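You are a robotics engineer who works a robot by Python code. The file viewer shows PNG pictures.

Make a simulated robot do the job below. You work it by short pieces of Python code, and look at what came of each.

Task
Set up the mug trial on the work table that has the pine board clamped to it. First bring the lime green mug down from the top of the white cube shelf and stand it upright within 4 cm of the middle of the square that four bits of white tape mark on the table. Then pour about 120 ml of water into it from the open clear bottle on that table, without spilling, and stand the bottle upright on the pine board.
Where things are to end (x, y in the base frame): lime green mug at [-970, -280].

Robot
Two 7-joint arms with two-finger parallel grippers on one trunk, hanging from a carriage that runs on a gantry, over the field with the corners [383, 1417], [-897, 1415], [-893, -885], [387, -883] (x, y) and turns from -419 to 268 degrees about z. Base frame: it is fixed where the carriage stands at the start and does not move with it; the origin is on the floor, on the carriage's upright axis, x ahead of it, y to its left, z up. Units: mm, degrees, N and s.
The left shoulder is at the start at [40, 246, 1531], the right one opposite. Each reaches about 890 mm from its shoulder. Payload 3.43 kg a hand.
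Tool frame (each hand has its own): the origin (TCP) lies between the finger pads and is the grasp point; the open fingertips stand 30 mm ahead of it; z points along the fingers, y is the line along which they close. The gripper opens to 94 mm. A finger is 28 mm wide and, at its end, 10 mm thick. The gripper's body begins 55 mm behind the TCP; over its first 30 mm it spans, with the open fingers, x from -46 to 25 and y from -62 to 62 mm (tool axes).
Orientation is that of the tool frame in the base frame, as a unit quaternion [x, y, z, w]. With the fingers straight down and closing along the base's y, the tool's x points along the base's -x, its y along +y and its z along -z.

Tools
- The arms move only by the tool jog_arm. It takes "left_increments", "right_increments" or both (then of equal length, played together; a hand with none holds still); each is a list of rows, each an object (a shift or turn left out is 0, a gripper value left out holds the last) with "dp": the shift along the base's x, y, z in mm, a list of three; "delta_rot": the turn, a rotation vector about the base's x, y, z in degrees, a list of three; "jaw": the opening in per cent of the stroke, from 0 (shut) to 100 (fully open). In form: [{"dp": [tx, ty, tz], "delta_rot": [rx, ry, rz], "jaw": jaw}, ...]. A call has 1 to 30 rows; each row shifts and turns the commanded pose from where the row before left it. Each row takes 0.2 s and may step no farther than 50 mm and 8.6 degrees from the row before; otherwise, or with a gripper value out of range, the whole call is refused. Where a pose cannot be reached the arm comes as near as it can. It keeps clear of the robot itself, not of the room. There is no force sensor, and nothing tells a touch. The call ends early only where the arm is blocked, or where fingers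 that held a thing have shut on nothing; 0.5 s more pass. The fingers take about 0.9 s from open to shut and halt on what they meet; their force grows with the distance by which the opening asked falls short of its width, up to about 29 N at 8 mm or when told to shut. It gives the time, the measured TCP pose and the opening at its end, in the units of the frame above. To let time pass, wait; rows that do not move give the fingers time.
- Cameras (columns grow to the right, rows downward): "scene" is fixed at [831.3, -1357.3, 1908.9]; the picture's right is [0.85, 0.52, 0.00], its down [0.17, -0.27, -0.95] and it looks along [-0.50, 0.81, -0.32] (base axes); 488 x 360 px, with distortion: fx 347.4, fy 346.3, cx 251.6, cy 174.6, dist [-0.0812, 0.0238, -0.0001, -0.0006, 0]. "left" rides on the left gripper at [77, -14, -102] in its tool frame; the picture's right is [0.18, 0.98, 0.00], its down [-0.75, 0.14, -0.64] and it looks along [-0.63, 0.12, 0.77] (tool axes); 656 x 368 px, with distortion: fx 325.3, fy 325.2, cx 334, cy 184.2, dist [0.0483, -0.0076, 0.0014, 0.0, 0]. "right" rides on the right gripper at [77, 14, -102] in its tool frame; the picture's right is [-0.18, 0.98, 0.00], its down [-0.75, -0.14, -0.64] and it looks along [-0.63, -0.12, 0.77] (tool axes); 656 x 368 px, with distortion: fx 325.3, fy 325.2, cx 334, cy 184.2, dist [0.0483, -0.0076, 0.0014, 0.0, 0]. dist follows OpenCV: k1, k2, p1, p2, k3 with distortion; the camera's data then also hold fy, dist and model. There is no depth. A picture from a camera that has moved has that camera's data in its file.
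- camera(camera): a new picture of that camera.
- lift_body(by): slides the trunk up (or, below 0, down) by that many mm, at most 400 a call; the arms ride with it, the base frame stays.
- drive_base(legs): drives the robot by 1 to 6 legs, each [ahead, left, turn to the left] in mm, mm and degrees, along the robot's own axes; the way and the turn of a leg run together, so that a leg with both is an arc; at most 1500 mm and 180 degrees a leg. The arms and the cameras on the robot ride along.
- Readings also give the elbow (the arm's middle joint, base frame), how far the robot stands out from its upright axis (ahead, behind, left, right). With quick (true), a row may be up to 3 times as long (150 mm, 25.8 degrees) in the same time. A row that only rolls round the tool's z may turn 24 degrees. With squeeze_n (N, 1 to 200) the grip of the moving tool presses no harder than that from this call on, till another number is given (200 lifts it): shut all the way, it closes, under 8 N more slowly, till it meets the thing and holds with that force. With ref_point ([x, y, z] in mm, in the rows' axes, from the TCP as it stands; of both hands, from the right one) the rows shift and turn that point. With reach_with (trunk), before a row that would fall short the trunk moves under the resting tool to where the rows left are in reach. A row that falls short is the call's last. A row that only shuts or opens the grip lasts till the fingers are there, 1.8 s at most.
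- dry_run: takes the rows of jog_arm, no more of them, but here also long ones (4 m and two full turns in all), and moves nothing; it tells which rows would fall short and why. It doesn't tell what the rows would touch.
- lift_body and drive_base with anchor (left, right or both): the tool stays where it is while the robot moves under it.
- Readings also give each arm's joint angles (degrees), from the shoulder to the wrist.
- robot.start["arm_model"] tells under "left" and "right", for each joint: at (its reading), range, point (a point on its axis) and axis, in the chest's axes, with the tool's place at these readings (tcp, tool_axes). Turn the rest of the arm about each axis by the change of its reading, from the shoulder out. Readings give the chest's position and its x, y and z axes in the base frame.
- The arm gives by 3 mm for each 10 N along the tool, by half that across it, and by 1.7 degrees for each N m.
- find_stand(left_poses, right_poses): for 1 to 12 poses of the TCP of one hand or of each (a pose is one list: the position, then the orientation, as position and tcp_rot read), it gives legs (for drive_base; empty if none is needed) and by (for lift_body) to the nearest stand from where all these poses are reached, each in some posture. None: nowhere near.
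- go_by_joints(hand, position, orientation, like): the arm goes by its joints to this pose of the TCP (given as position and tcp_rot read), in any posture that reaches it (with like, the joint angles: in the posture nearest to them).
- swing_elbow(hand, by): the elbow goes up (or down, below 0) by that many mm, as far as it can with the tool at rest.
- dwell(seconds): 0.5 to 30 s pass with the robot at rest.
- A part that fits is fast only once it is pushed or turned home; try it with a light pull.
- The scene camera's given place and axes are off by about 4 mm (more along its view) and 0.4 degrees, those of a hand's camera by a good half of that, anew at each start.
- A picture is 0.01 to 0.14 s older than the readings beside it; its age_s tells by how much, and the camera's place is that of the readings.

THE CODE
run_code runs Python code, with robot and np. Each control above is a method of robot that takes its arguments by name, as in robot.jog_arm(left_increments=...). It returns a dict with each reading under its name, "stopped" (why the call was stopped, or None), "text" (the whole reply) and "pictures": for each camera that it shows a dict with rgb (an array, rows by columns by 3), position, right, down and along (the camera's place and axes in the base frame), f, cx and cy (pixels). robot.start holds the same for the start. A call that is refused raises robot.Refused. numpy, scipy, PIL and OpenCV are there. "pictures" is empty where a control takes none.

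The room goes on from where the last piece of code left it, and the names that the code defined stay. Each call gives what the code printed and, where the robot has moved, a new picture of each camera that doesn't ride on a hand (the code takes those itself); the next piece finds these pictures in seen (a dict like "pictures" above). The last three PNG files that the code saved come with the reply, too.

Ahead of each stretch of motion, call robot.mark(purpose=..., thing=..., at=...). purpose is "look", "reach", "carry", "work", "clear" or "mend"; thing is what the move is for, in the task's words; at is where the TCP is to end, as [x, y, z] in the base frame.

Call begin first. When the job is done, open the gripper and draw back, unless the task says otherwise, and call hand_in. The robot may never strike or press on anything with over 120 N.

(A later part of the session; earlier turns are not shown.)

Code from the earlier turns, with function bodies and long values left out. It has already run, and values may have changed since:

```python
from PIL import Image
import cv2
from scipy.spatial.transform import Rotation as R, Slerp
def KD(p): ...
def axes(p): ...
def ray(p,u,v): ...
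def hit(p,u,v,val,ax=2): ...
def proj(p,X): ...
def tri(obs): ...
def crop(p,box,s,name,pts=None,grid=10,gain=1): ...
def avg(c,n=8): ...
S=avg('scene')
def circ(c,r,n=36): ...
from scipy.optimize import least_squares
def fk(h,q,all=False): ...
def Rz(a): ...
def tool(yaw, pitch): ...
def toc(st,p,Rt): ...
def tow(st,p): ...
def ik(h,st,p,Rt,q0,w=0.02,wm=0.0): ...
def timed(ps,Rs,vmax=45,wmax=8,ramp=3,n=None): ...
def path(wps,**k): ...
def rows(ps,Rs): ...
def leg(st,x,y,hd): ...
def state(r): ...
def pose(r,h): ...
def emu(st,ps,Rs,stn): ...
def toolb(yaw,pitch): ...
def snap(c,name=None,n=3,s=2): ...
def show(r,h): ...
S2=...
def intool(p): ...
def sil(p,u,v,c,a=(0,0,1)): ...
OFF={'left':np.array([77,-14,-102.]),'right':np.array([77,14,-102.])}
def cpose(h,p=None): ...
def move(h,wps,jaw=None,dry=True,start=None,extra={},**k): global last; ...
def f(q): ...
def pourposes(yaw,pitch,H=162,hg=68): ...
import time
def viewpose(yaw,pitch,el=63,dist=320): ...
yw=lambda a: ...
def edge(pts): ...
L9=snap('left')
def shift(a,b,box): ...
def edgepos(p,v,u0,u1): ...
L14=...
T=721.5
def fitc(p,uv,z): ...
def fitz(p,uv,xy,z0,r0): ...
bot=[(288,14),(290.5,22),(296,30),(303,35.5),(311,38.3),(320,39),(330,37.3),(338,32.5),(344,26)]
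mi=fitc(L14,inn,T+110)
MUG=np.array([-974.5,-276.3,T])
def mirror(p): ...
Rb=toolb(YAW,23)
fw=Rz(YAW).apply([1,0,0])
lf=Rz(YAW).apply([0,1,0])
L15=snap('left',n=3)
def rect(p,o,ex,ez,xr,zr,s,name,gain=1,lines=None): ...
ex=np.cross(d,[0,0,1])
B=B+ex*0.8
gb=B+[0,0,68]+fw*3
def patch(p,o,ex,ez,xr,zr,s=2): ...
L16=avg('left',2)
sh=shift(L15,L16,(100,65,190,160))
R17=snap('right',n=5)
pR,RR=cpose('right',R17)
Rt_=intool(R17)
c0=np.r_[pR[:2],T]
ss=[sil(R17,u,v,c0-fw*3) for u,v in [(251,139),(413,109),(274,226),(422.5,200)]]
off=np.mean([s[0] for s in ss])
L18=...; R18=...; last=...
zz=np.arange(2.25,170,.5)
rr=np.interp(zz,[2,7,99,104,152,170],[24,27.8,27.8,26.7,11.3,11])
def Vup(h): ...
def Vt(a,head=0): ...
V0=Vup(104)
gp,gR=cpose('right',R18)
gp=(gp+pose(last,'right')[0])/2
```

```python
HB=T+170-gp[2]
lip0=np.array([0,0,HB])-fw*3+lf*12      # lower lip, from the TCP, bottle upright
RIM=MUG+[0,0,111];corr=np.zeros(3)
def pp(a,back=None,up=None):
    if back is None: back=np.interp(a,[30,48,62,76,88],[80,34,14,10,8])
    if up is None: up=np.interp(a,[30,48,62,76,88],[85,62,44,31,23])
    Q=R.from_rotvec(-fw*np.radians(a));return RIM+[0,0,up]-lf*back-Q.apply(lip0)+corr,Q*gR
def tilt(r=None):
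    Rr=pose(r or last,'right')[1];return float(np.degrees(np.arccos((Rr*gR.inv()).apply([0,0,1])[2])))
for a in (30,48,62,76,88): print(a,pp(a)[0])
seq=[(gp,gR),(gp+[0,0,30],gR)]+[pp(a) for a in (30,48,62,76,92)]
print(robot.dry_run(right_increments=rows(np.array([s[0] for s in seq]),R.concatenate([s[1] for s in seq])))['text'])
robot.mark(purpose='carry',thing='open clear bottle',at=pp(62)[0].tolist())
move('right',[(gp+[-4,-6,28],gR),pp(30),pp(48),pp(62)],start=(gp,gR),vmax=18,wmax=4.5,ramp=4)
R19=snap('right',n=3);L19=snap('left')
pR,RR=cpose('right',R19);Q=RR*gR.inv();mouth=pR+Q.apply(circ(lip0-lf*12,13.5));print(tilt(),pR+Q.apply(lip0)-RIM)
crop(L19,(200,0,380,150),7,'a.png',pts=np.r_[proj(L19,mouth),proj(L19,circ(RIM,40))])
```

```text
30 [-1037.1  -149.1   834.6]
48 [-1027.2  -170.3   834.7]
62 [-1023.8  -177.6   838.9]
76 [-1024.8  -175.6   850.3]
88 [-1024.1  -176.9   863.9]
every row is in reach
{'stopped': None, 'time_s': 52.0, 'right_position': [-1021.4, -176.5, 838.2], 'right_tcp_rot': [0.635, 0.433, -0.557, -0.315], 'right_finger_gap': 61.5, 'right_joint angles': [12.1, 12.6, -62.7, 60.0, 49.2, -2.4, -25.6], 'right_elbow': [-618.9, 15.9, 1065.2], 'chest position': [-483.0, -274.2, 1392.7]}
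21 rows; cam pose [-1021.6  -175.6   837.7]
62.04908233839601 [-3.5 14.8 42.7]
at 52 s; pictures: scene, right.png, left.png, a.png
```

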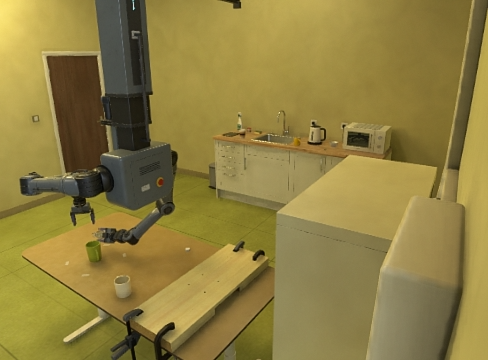

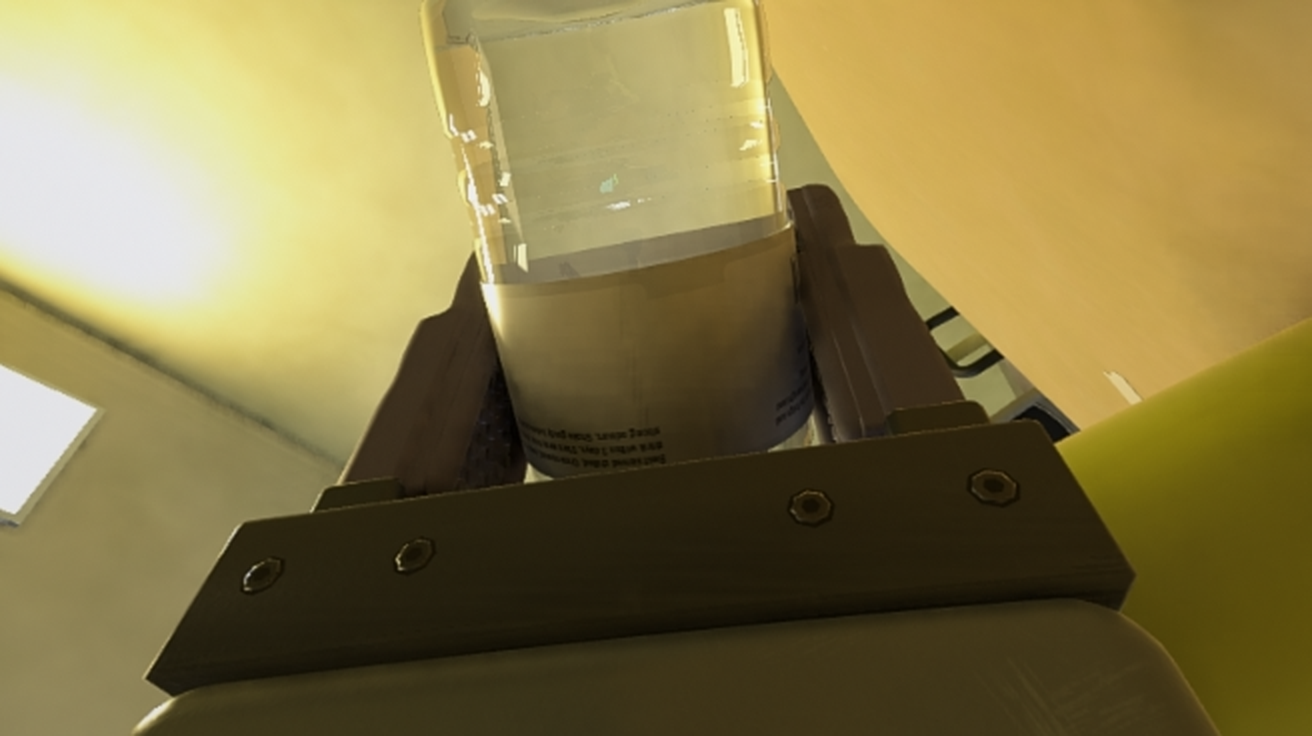

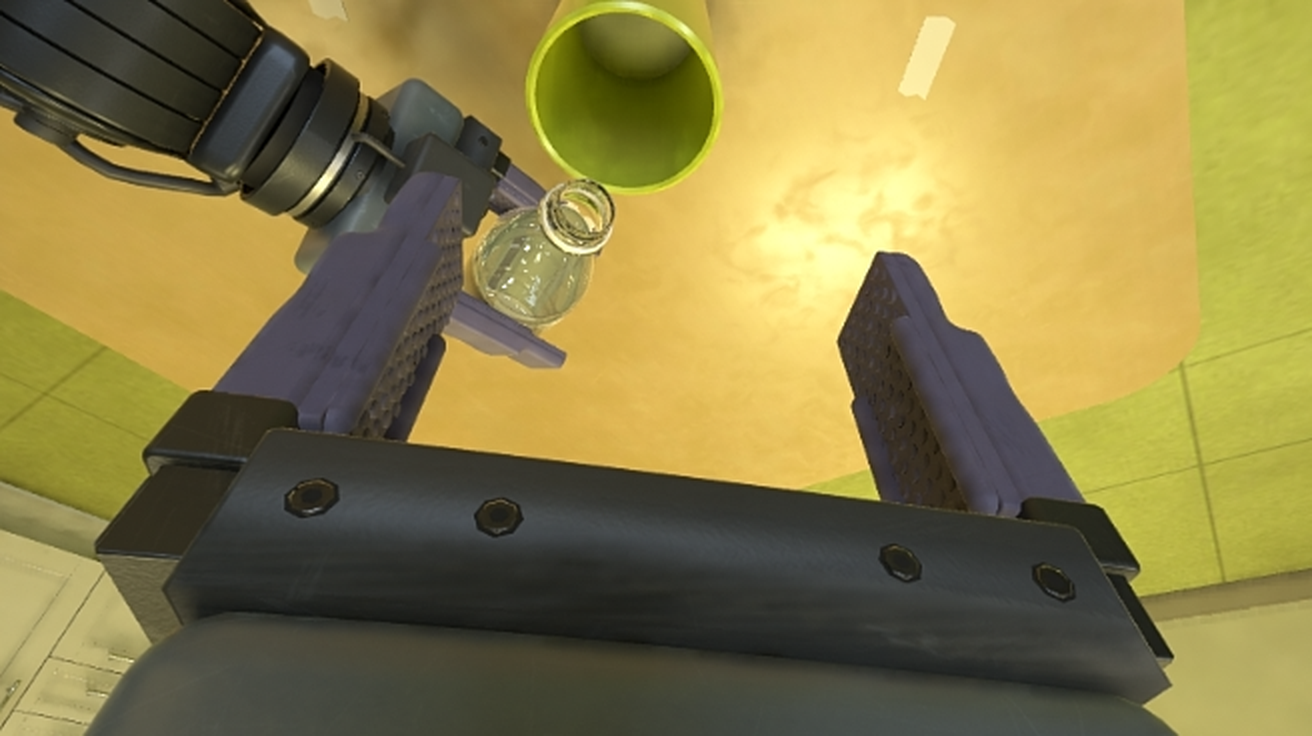

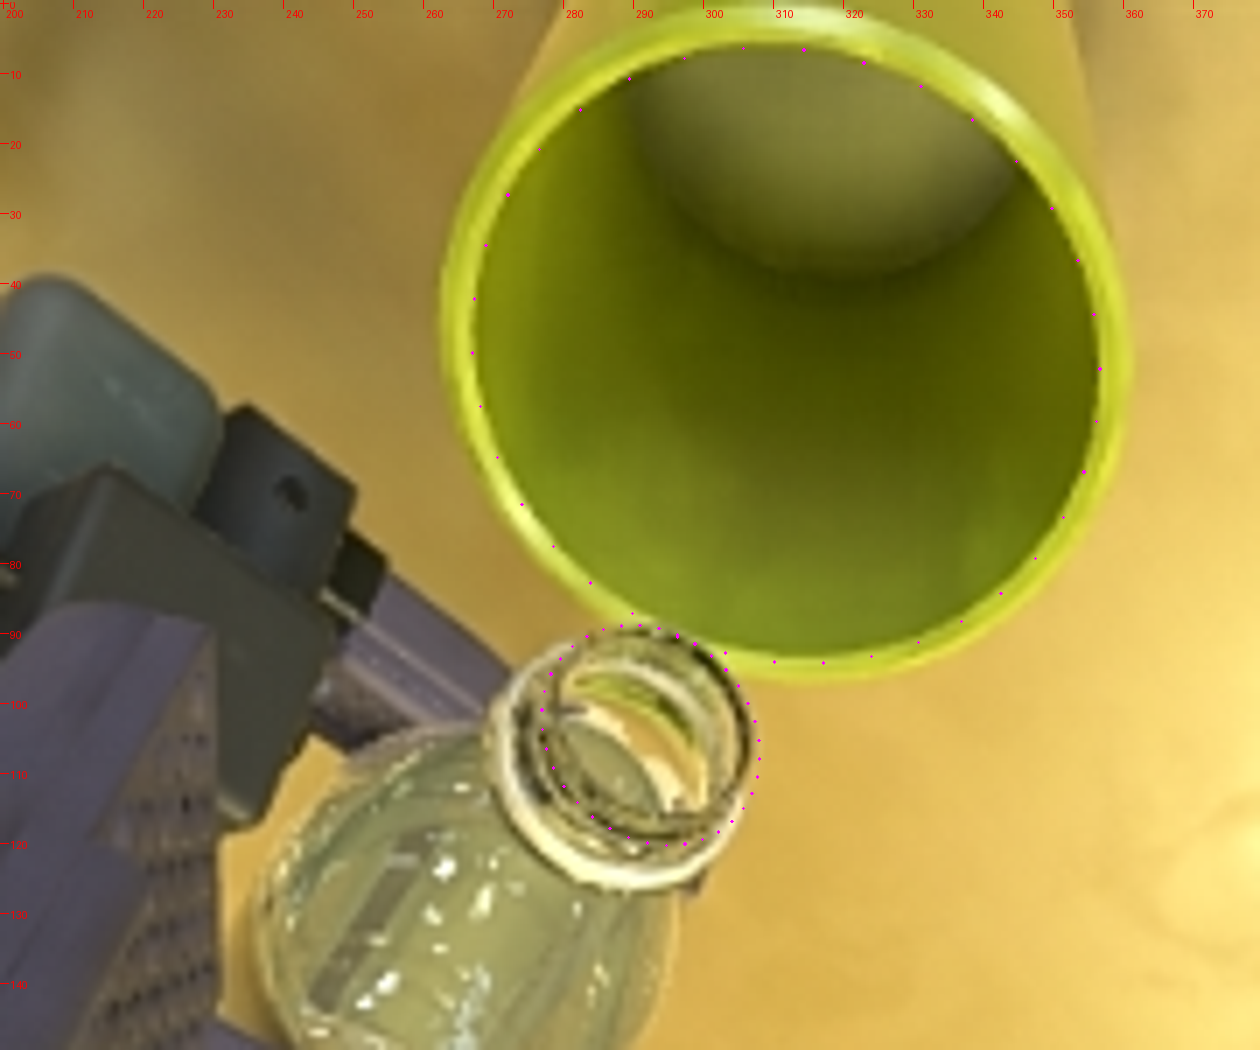

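```python
def prow(angles):
    o=[pp(a) for a in angles];return rows(np.array([x[0] for x in o]),R.concatenate([x[1] for x in o]))
def pic(c): return robot.camera(camera=c)['pictures'][c]
ZB=727.0
def rin(z): return np.interp(z,[ZB,T+110],[34.8,39.7])
def Vmug(z): r0,r1=rin(ZB),rin(z);return np.pi*(z-ZB)*(r0*r0+r0*r1+r1*r1)/3000
def zmug(V): z=np.linspace(ZB,830,400);return float(np.interp(V,Vmug(z),z))
def levels(p,Vs): return np.vstack([proj(p,circ([MUG[0],MUG[1],zmug(V)],rin(zmug(V)),24)[5:14]) for V in Vs])
robot.mark(purpose='work',thing='pour about 120 ml of water into the lime green mug',at=pp(87)[0].tolist())
t0=time.time()
last=robot.jog_arm(right_increments=prow([62,64,67.5,71,74,76.5,78.5,80.5,82,83.2,84]));t1=time.time()
La=pic('left');t2=time.time();Ra=pic('right');t3=time.time()
show(last,'right');print(tilt(),t1-t0,t2-t1,t3-t2)
crop(La,(230,0,380,130),8,'a.png',pts=levels(La,[0,60,120]))
Image.fromarray(Ra['rgb']).resize((1312,736),Image.LANCZOS).save('right.png')
```

```text
{'stopped': None, 'time_s': 54.3, 'right_position': [-1022.1, -175.0, 859.1], 'right_tcp_rot': [-0.523, -0.494, 0.525, 0.455], 'right_finger_gap': 61.5, 'right_joint angles': [15.2, 10.2, -69.7, 53.4, 60.6, 0.1, -40.6], 'right_elbow': [-633.0, -0.8, 1069.9], 'chest position': [-482.9, -274.2, 1392.4]}
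84.08794715080346 64.89445996284485 12.102172136306763 3.471574544906616
at 55 s; pictures: scene, a.png, right.png
```

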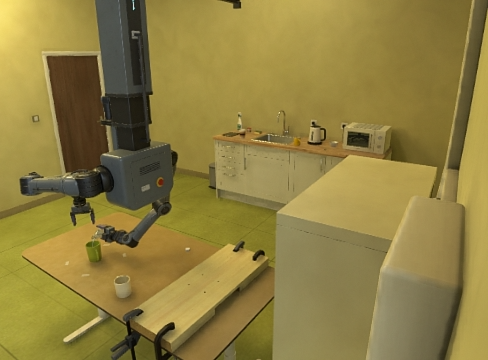

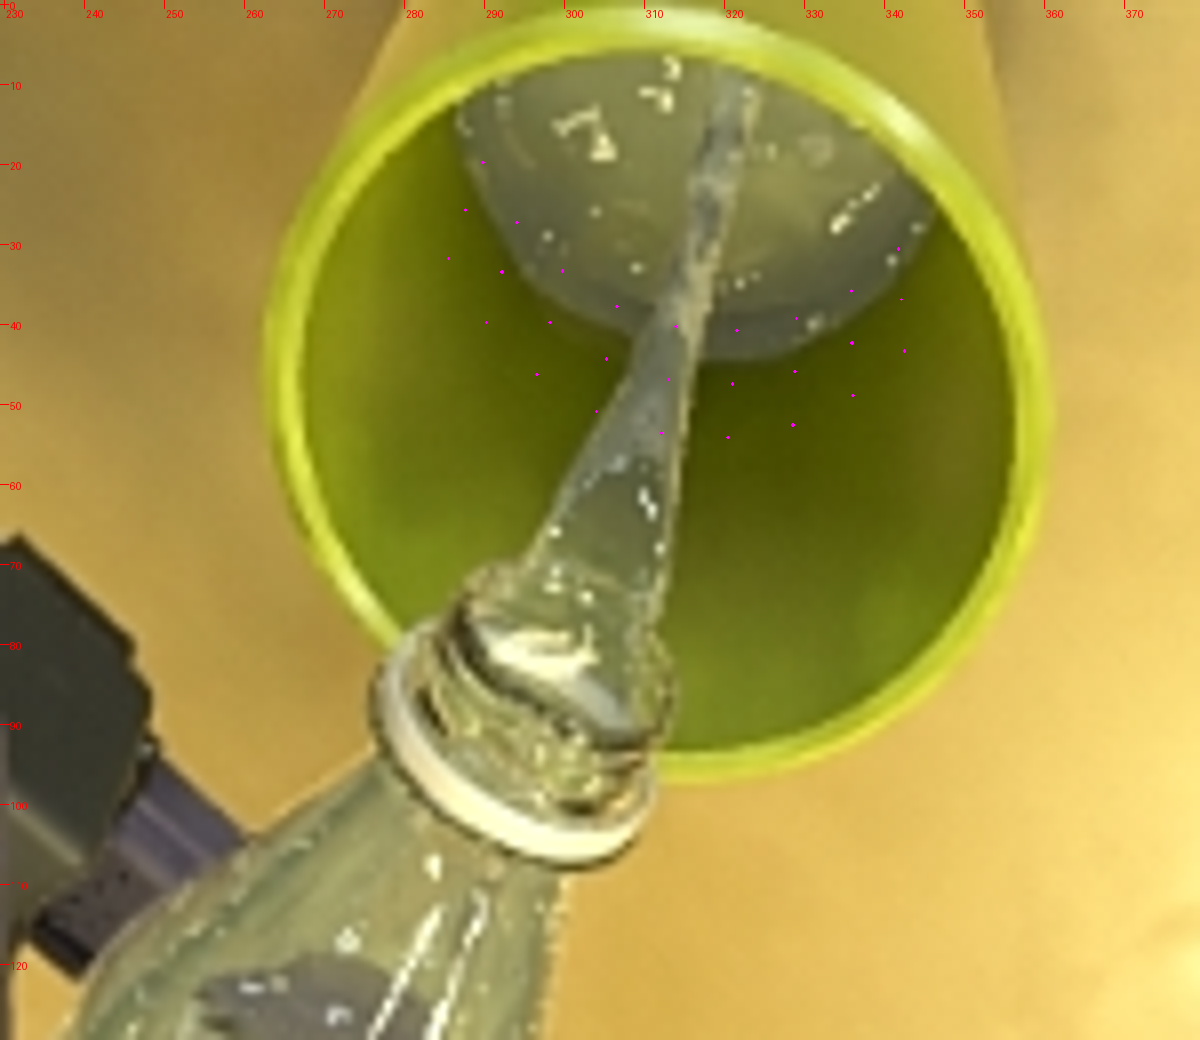

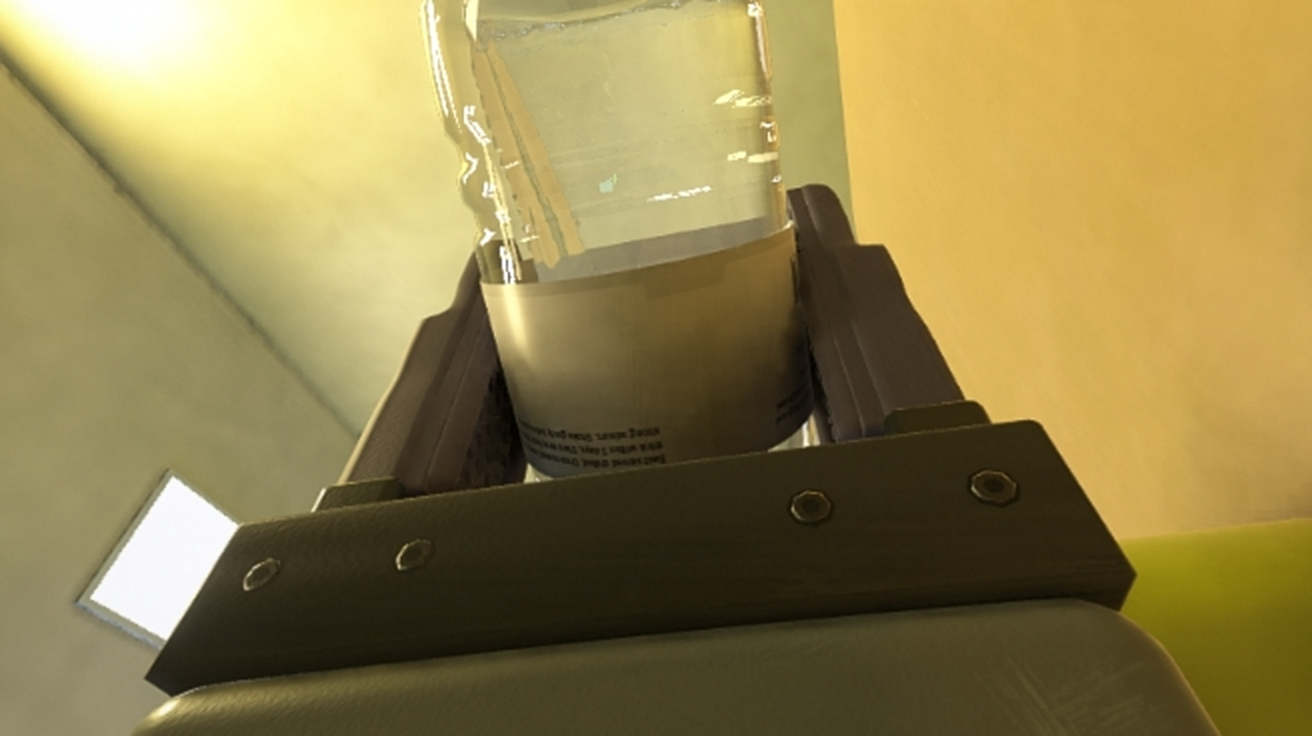

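```python
zs=np.arange(716,790,.5);azs=np.radians([70,80,148,156,164,172,180])
UV=np.array([proj(L14,np.c_[mi[0]+rin(zs)*np.cos(a),mi[1]+rin(zs)*np.sin(a),zs]) for a in azs]).astype(np.float32)
zb=float(np.mean([zs[np.argmin(np.abs(np.linalg.norm((lambda o,d:o+np.outer((zs-o[2])/d[2],d))(*ray(L14,u,v))[:,:2]-mi[:2],axis=1)-rin(zs)))] for u,v in bot[2:8]]))
def vol(p):
    b=cv2.remap(p['rgb'][...,2].astype(np.float32),np.ascontiguousarray(UV[...,0]),np.ascontiguousarray(UV[...,1]),cv2.INTER_LINEAR)
    g=b[:,:-12]-b[:,12:];z=zs[6:-6][np.argmax(cv2.blur(g,(7,1)),1)]
    V=Vmug(z-zb+ZB);return float(np.median(V)),V
log=[];p=pic('left');V,Vs=vol(p);log.append(p);print(zb,vol(La),'now',V,Vs)
a=84
if V<108:
    last=robot.jog_arm(right_increments=prow([84,85.5,87]));a=87;Vp=V
    for i in range(12):
        p=pic('left');V,Vs=vol(p);log.append(p);print(i,V,Vs)
        if V>=112: break
last=robot.jog_arm(right_increments=prow([a,a-4,a-10,a-16,a-21,62]));show(last,'right')
Lb=pic('left');print(vol(Lb))
crop(log[0],(230,0,380,130),5,'c.png');crop(log[-1],(230,0,380,130),5,'b.png');crop(Lb,(230,0,380,130),8,'a.png')
```

```text
724.25 (45.415476670364484, array([47.4, 41.5, 45.4, 47.4, 45.4, 39.5, 41.5])) now 47.379787545173535 [ 47.4  87.2  77.2   4.8 -20.   79.2 -10.5]
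0 95.30886609979892 [105.5  99.4 -20.   -8.6  95.3  97.3  93.3]
1 99.37144691258655 [107.5  99.4 -20.  101.4  99.4  37.6  97.3]
2 97.33883217773837 [103.4  10.5  69.2  73.2 101.4  99.4  97.3]
3 101.40671203117306 [103.4 107.5 101.4 101.4  10.5  99.4  97.3]
4 105.48520032687892 [111.6 115.7  24.  107.5 105.5 101.4 101.4]
5 109.57431087949205 [111.6 111.6 111.6 105.5 109.6 105.5 101.4]
6 113.67405750364837 [115.7 113.7 -20.  115.7 111.6 111.6 113.7]
{'stopped': None, 'time_s': 62.5, 'right_position': [-1022.8, -175.1, 838.4], 'right_tcp_rot': [0.637, 0.432, -0.555, -0.315], 'right_finger_gap': 61.3, 'right_joint angles': [12.5, 12.8, -63.6, 60.3, 49.7, -3.3, -25.2], 'right_elbow': [-615.1, 17.4, 1066.5], 'chest position': [-483.0, -274.2, 1392.4]}
(119.84365029354281, array([130.2, 128.1, 119.8, 119.8, 119.8, 119.8, 117.8]))
at 63 s; pictures: scene, c.png, b.png, a.png
```

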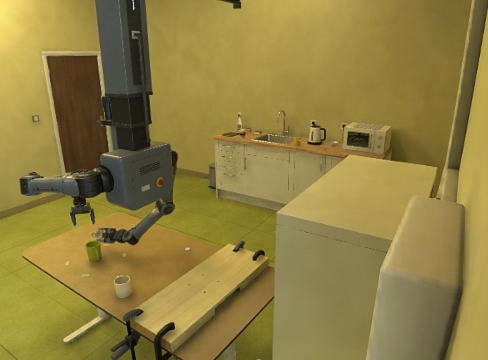

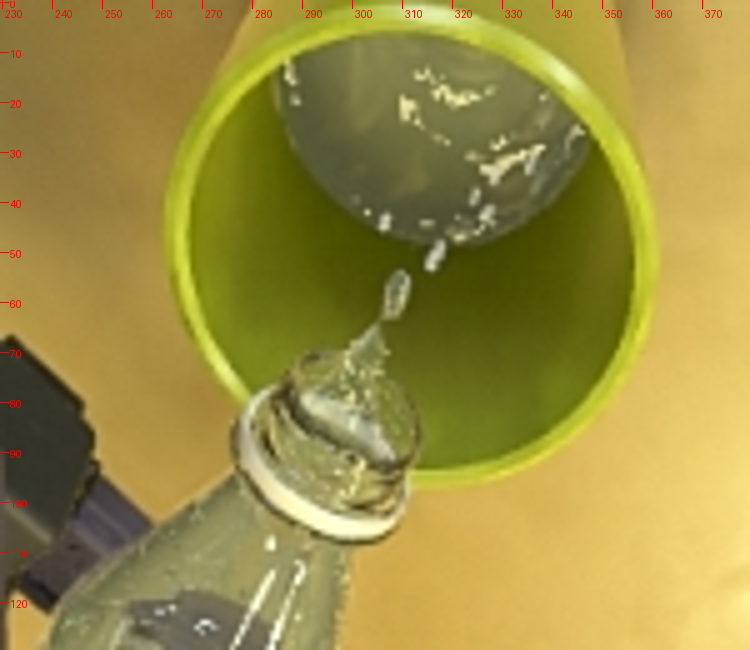

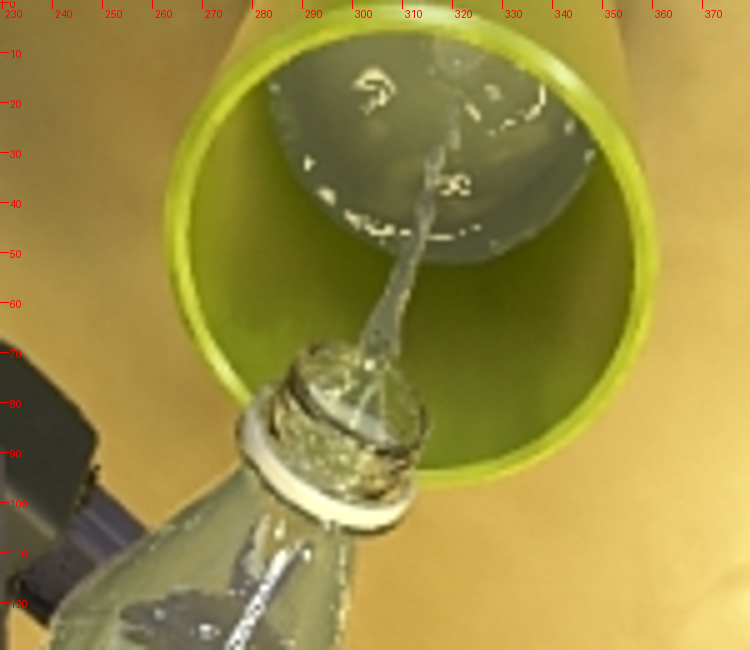

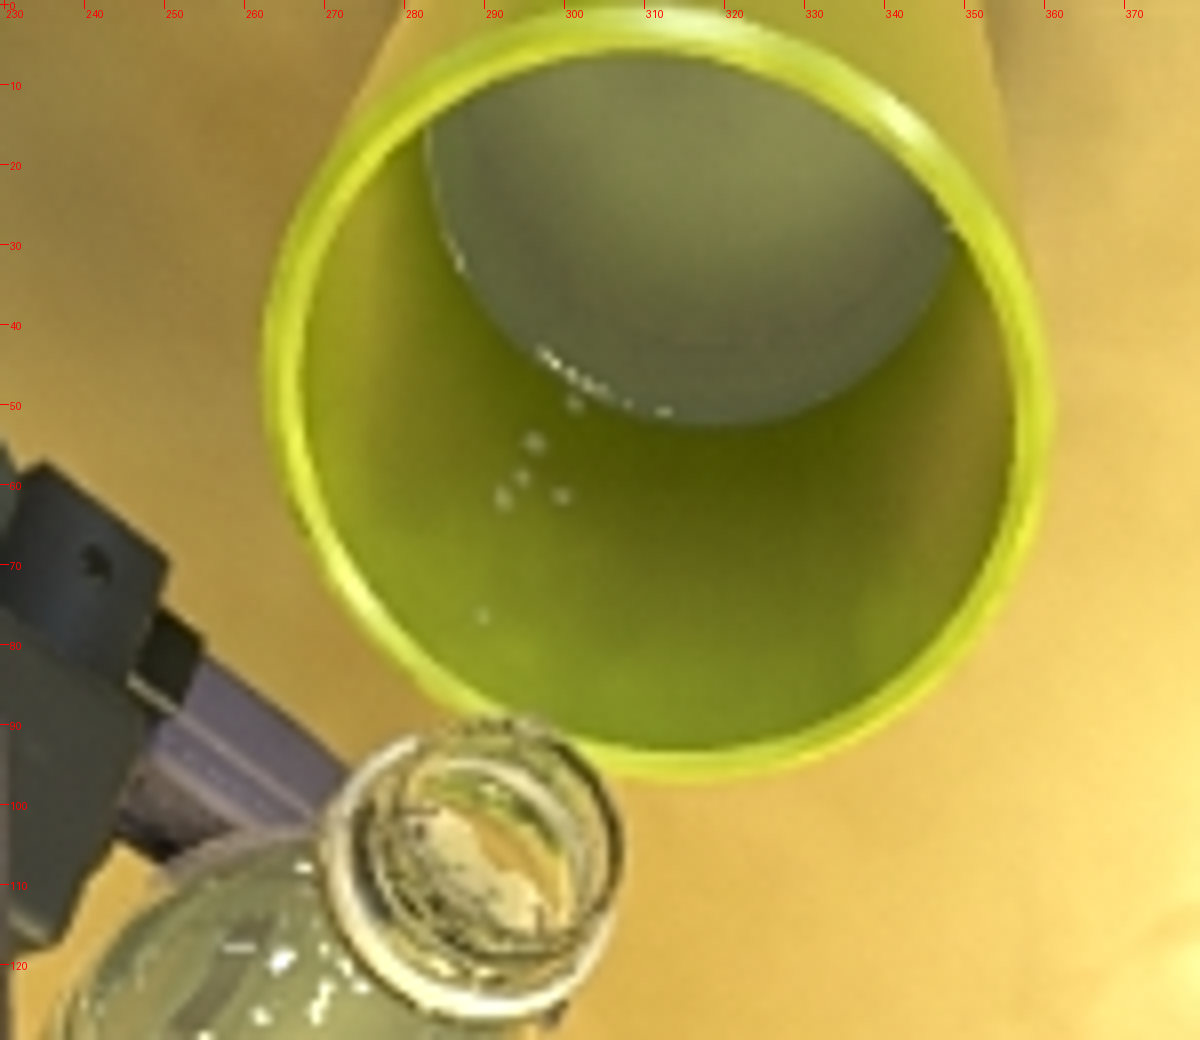

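```python
L20=snap('left',n=2);print(vol(L20));R20=snap('right',n=2)
# refine the scene camera's aim from points measured by the hand cameras
known=[((-1067.8,-123,T),(106,244.3)),((-1086.9,-401.2,T),(66.5,262.5)),((-863.7,-141.3,T),(124,254.5)),((-941,-32,T+170),(126,221.5))]
pL9=L9['position']-R.from_quat([0.454,0.824,-0.163,0.298]).apply(OFF['left']);known.append((pL9+R.from_quat([0.454,0.824,-0.163,0.298]).apply([0,0,30]),(228.4,300.3)))
def rot(p,w):
    q=dict(p)
    for k in('right','down','along'):q[k]=R.from_rotvec(w).apply(p[k])
    return q
s=least_squares(lambda w:(proj(rot(S,w),[k[0] for k in known])-[k[1] for k in known]).ravel(),[0,0,0]);Sc=rot(S2,s.x);print(np.degrees(s.x),s.fun)
c=hit(Sc,171,351,T);print('corner foot',c,sil(Sc,170.3,342.5,c));c=hit(Sc,214.5,314.5,T);print(c)
for z in (768,775): print([hit(Sc,u,v,z) for u,v in [(170.3,342.5),(135,307),(229,244),(268,257),(188.5,284),(202,274),(204.5,292),(218,281),(235,250),(255,258)]])
crop(S2,(190,230,285,325),10,'c.png')
```

```text
(119.84365029354281, array([128.1, 124. , 117.8, 119.8, 117.8, 119.8, 115.7]))
[ 0.1 -0.  -0.2] [ 0.1  0.2  0.1  0.1 -0.2 -0.1  0.2 -0.2 -0.2 -0. ]
corner foot [ -55.8 -561.   721.5] (1.1, 47.7)
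[ -35.2 -277.   721.5]
[array([ -56. , -559.3,  768. ]), array([-360.3, -484.2,  768. ]), array([-320.1,  260.6,  768. ]), array([-29.4, 255. , 768. ]), array([-261.8, -202.9,  768. ]), array([-258.5,  -92.6,  768. ]), array([-146.8, -211. ,  768. ]), array([-143.9,  -97.9,  768. ]), array([-245.4,  218.8,  768. ]), array([-91. , 204.5, 768. ])]
[array([ -50.6, -564.2,  775. ]), array([-353. , -489.5,  775. ]), array([-313. ,  250.7,  775. ]), array([-24.1, 245.1, 775. ]), array([-255.1, -210. ,  775. ]), array([-251.8, -100.4,  775. ]), array([-140.8, -218.1,  775. ]), array([-137.9, -105.7,  775. ]), array([-238.8,  209.2,  775. ]), array([-85.3, 195. , 775. ])]
at 63 s; pictures: left.png, right.png, c.png
```

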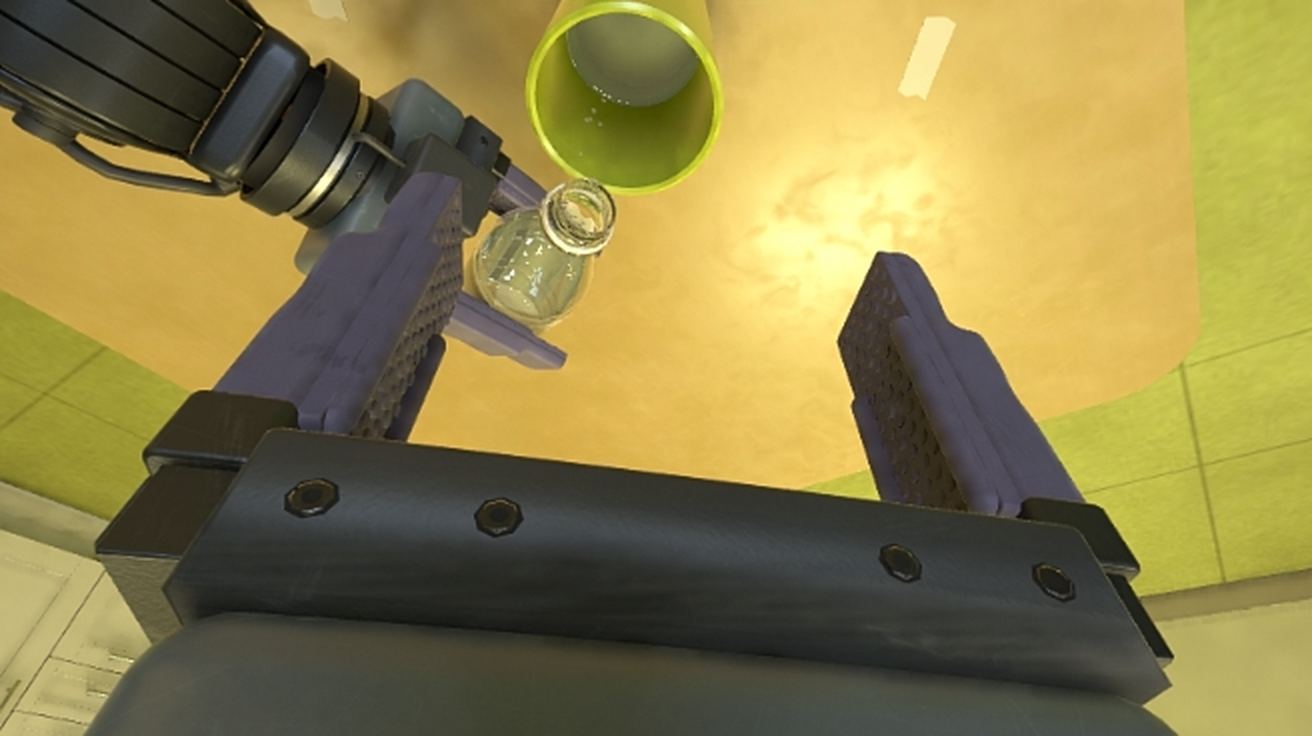

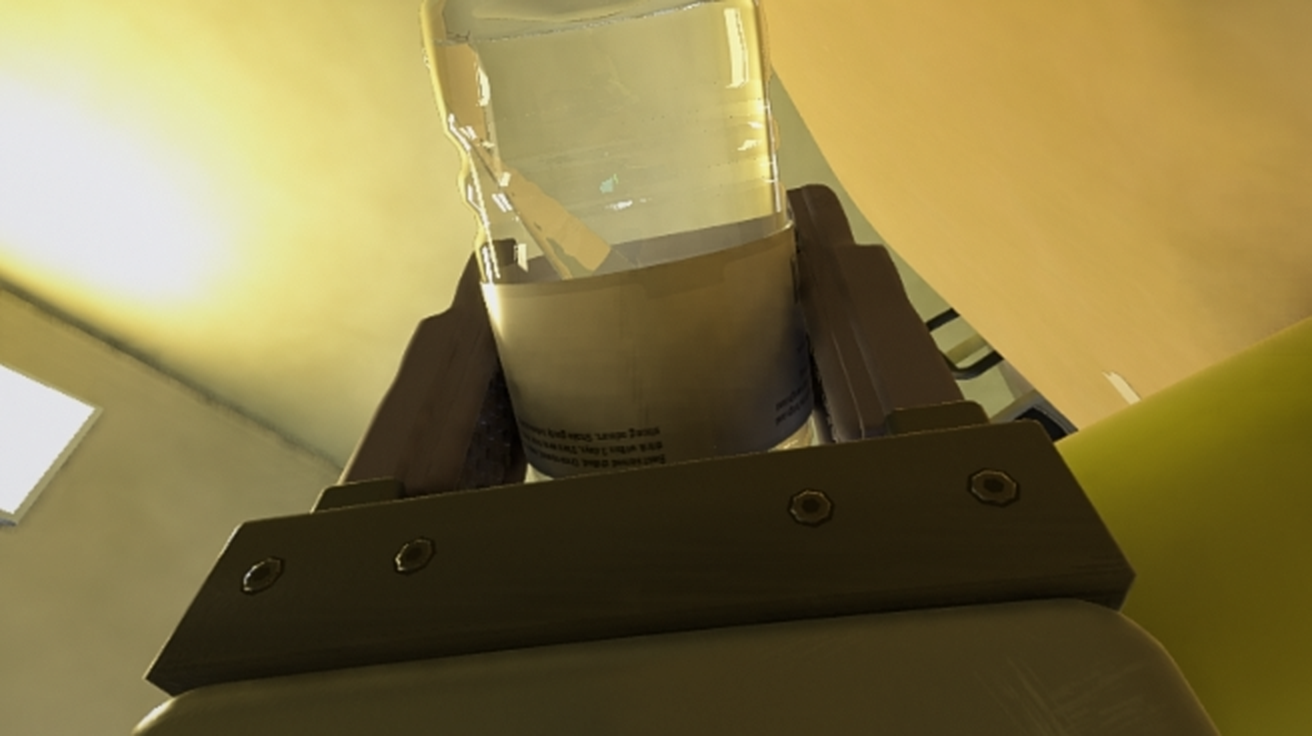

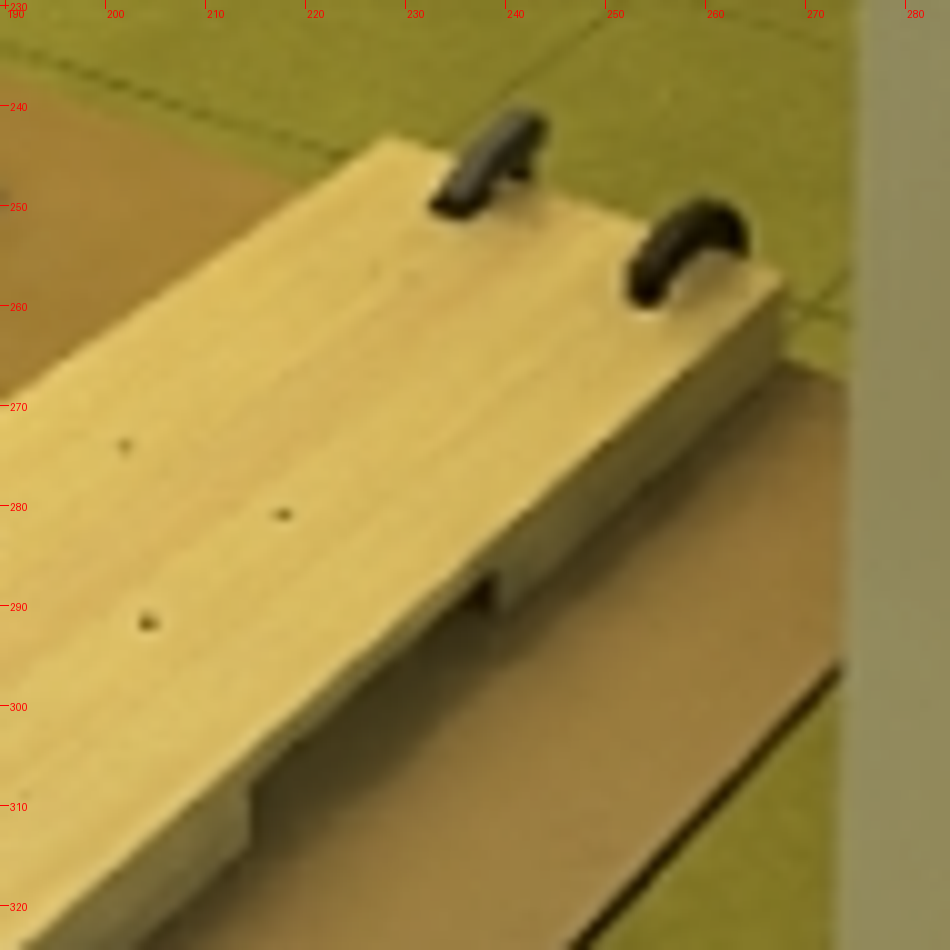

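```python
PLACE=np.array([-215,10,770+67.3])
robot.mark(purpose='carry',thing='open clear bottle',at=PLACE.tolist())
Qa=lambda a:R.from_rotvec(-fw*np.radians(a))*gR
ok=move('right',[([-1012,-140,856],Qa(40)),([-950,-55,882],Qa(12)),([-850,10,890],gR)],start=pp(62),vmax=24,wmax=5.5,ramp=3)
L21=snap('left','a.png',n=2);print(vol(L21))
if ok:
    st=state(last);lg=leg(st,st[0]+635,st[1],st[2]);print(lg)
    last=robot.drive_base(legs=[lg]);print(last['text'])
    L22=snap('left',n=2);R22=snap('right',n=2)
```

```text
{'stopped': None, 'time_s': 67.0, 'right_position': [-847.1, 11.5, 889.9], 'right_tcp_rot': [0.814, 0.181, -0.539, 0.12], 'right_finger_gap': 61.3, 'right_joint angles': [-20.4, 60.1, -44.9, 105.3, 28.8, 3.2, 41.5], 'right_elbow': [-490.7, 254.5, 1209.1], 'chest position': [-483.0, -274.1, 1392.7]}
17 rows; cam pose [-847.8   11.9  891.7]
(119.84365029354281, array([128.1, 124. , 119.8, 117.8, 119.8, 119.8, 119.8]))
[-634.720511175809, 18.838064994045364, 0.0]
time_s: 70.8
left_position: [-303.5, -324.6, 1025.0]
left_tcp_rot: [0.922, -0.381, -0.064, -0.025]
left_finger_gap: 94.1
left_joint angles: [84.5, 19.5, -101.0, 96.4, -70.9, -10.7, 119.2]
left_elbow: [-197.3, -618.0, 1355.4]
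right_position: [-202.7, 10.4, 891.0]
right_tcp_rot: [0.814, 0.181, -0.54, 0.119]
right_finger_gap: 61.3
right_joint angles: [-20.3, 60.0, -44.9, 105.1, 28.7, 3.2, 41.4]
right_elbow: [149.9, 249.1, 1207.4]
trunk travel left (down, up): [-545.0, 236.0]
robot x, y, heading: [160.6, -275.5, -178.4]
stands out: [522.0, 94.0, 398.0, 611.0]
chest position: [161.8, -277.0, 1392.9]
chest axes: [[-0.9997, -0.0257, -0.0002], [0.0257, -0.9997, 0.0001], [-0.0002, 0.0, 1.0]]
at 71 s; pictures: scene, a.png, left.png, right.png
```

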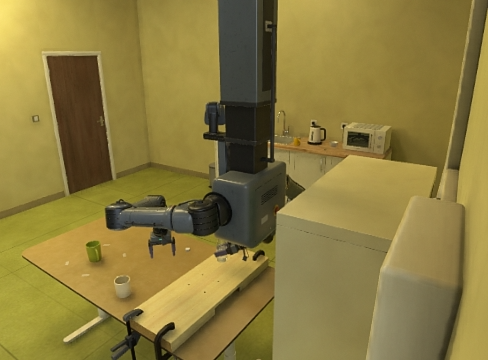

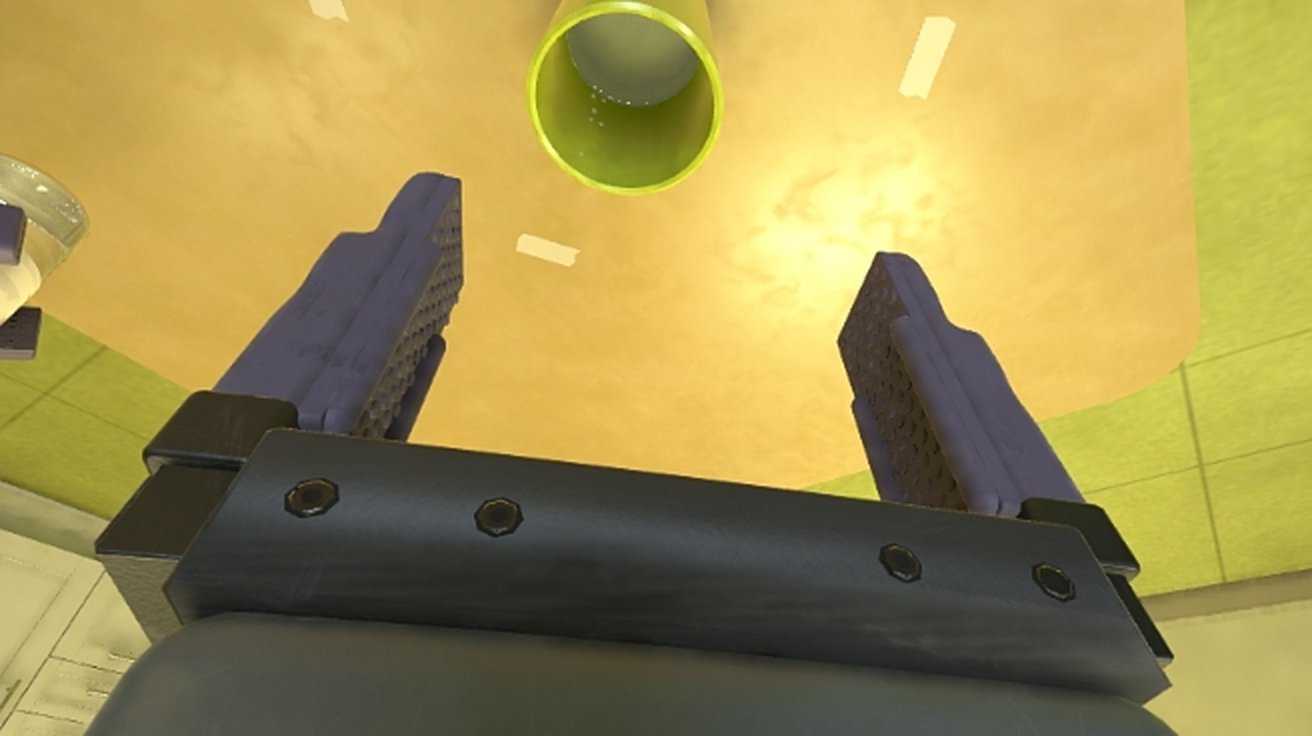

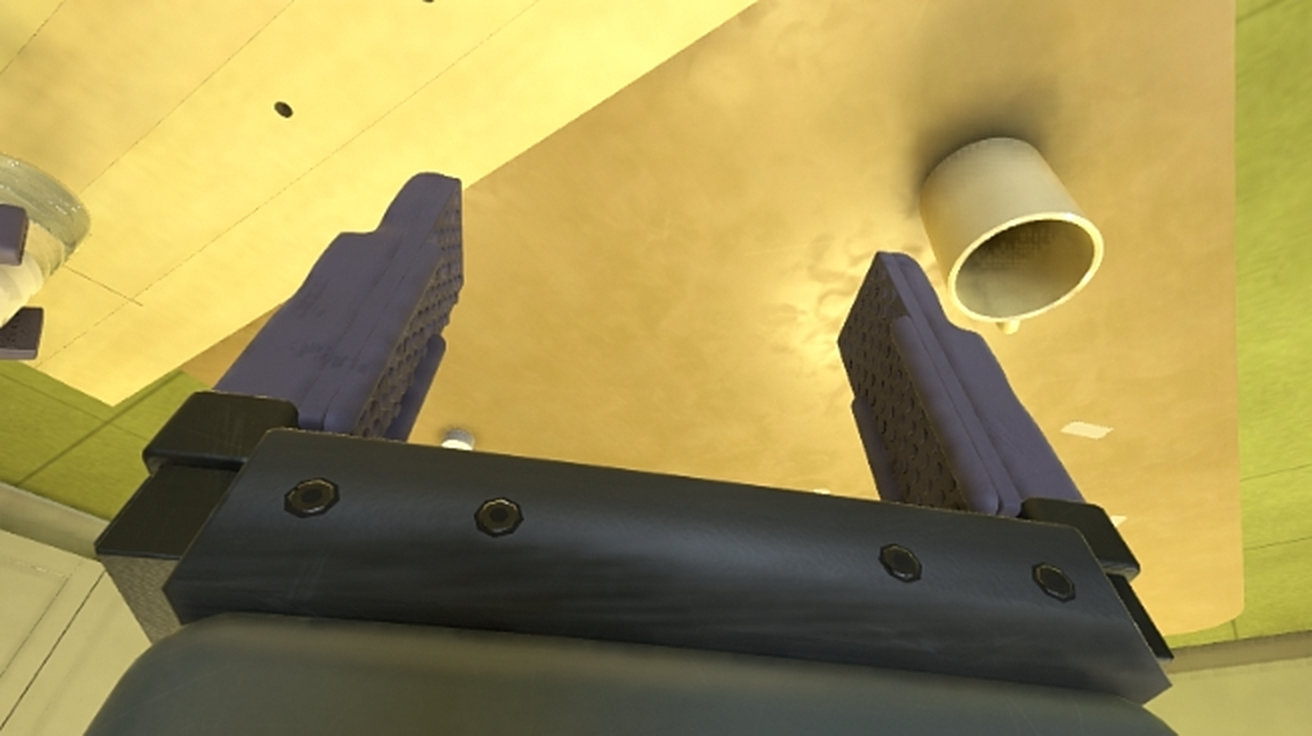

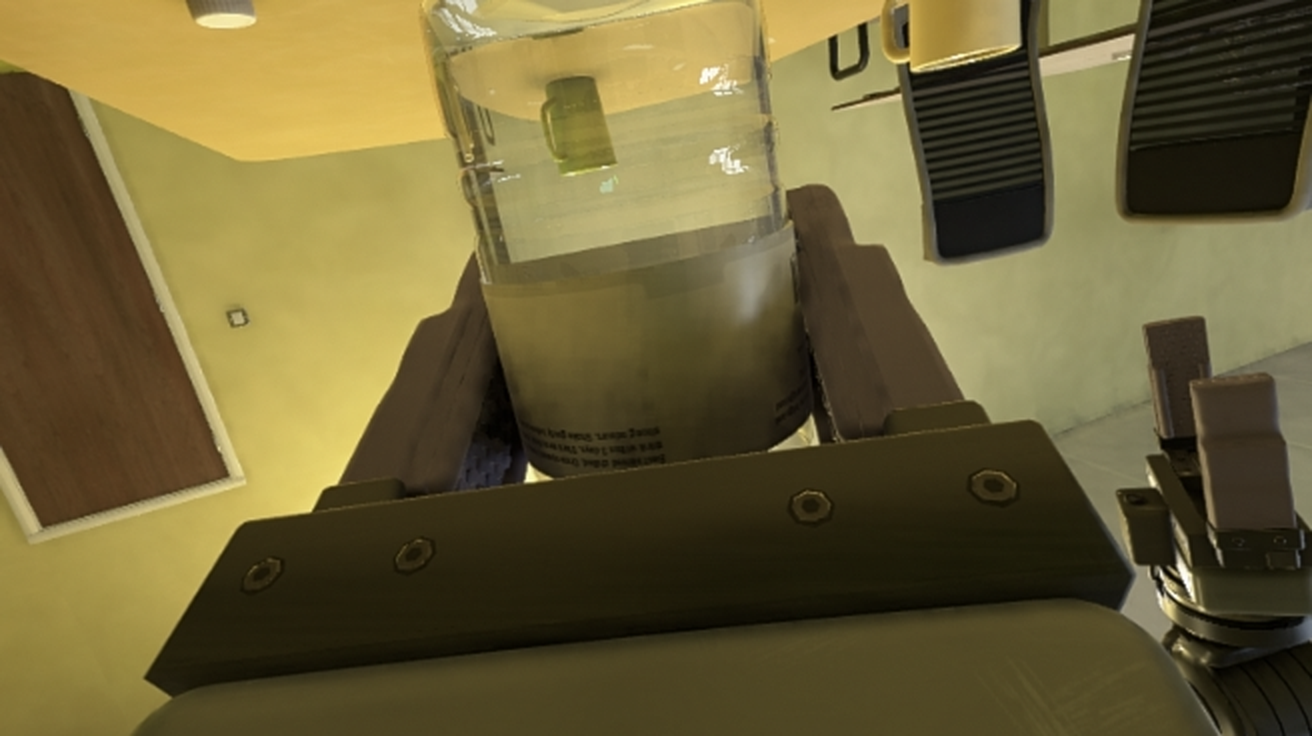

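```python
ts=[tri([(L22,141.5,54.5),(Sc,202,274)]),tri([(L22,214,-2),(Sc,188.5,284)]),tri([(L22,56,203),(Sc,228.7,243)])];print(ts)
BZ=float(np.mean([t[0][2] for t in ts[:2]]));print(BZ)
if 764<BZ<778:
    move('right',[([-213,10,BZ+67.3+5],gR)],vmax=14,ramp=2)
    L23=snap('left',n=2);R23=snap('right',n=2);print(shift(R22,R23,(255,205,340,232)))
```

```text
[(array([-249.1, -103.6,  777.8]), [0.0, 0.0]), (array([-254.9, -211. ,  775.2]), [0.6, 0.6]), (array([-322.3,  260.5,  773.7]), [0.9, 0.9])]
776.5297931369481
{'stopped': None, 'time_s': 72.2, 'right_position': [-213.0, 8.9, 849.1], 'right_tcp_rot': [0.813, 0.182, -0.539, 0.119], 'right_finger_gap': 61.3, 'right_joint angles': [-16.6, 53.5, -46.0, 95.8, 26.1, 7.4, 40.5], 'right_elbow': [150.1, 230.6, 1177.2], 'chest position': [161.9, -277.0, 1392.9]}
5 rows; cam pose [-212.8    8.8  849.6]
[0.05, -0.02]
at 72 s; pictures: scene, left.png, right.png
```

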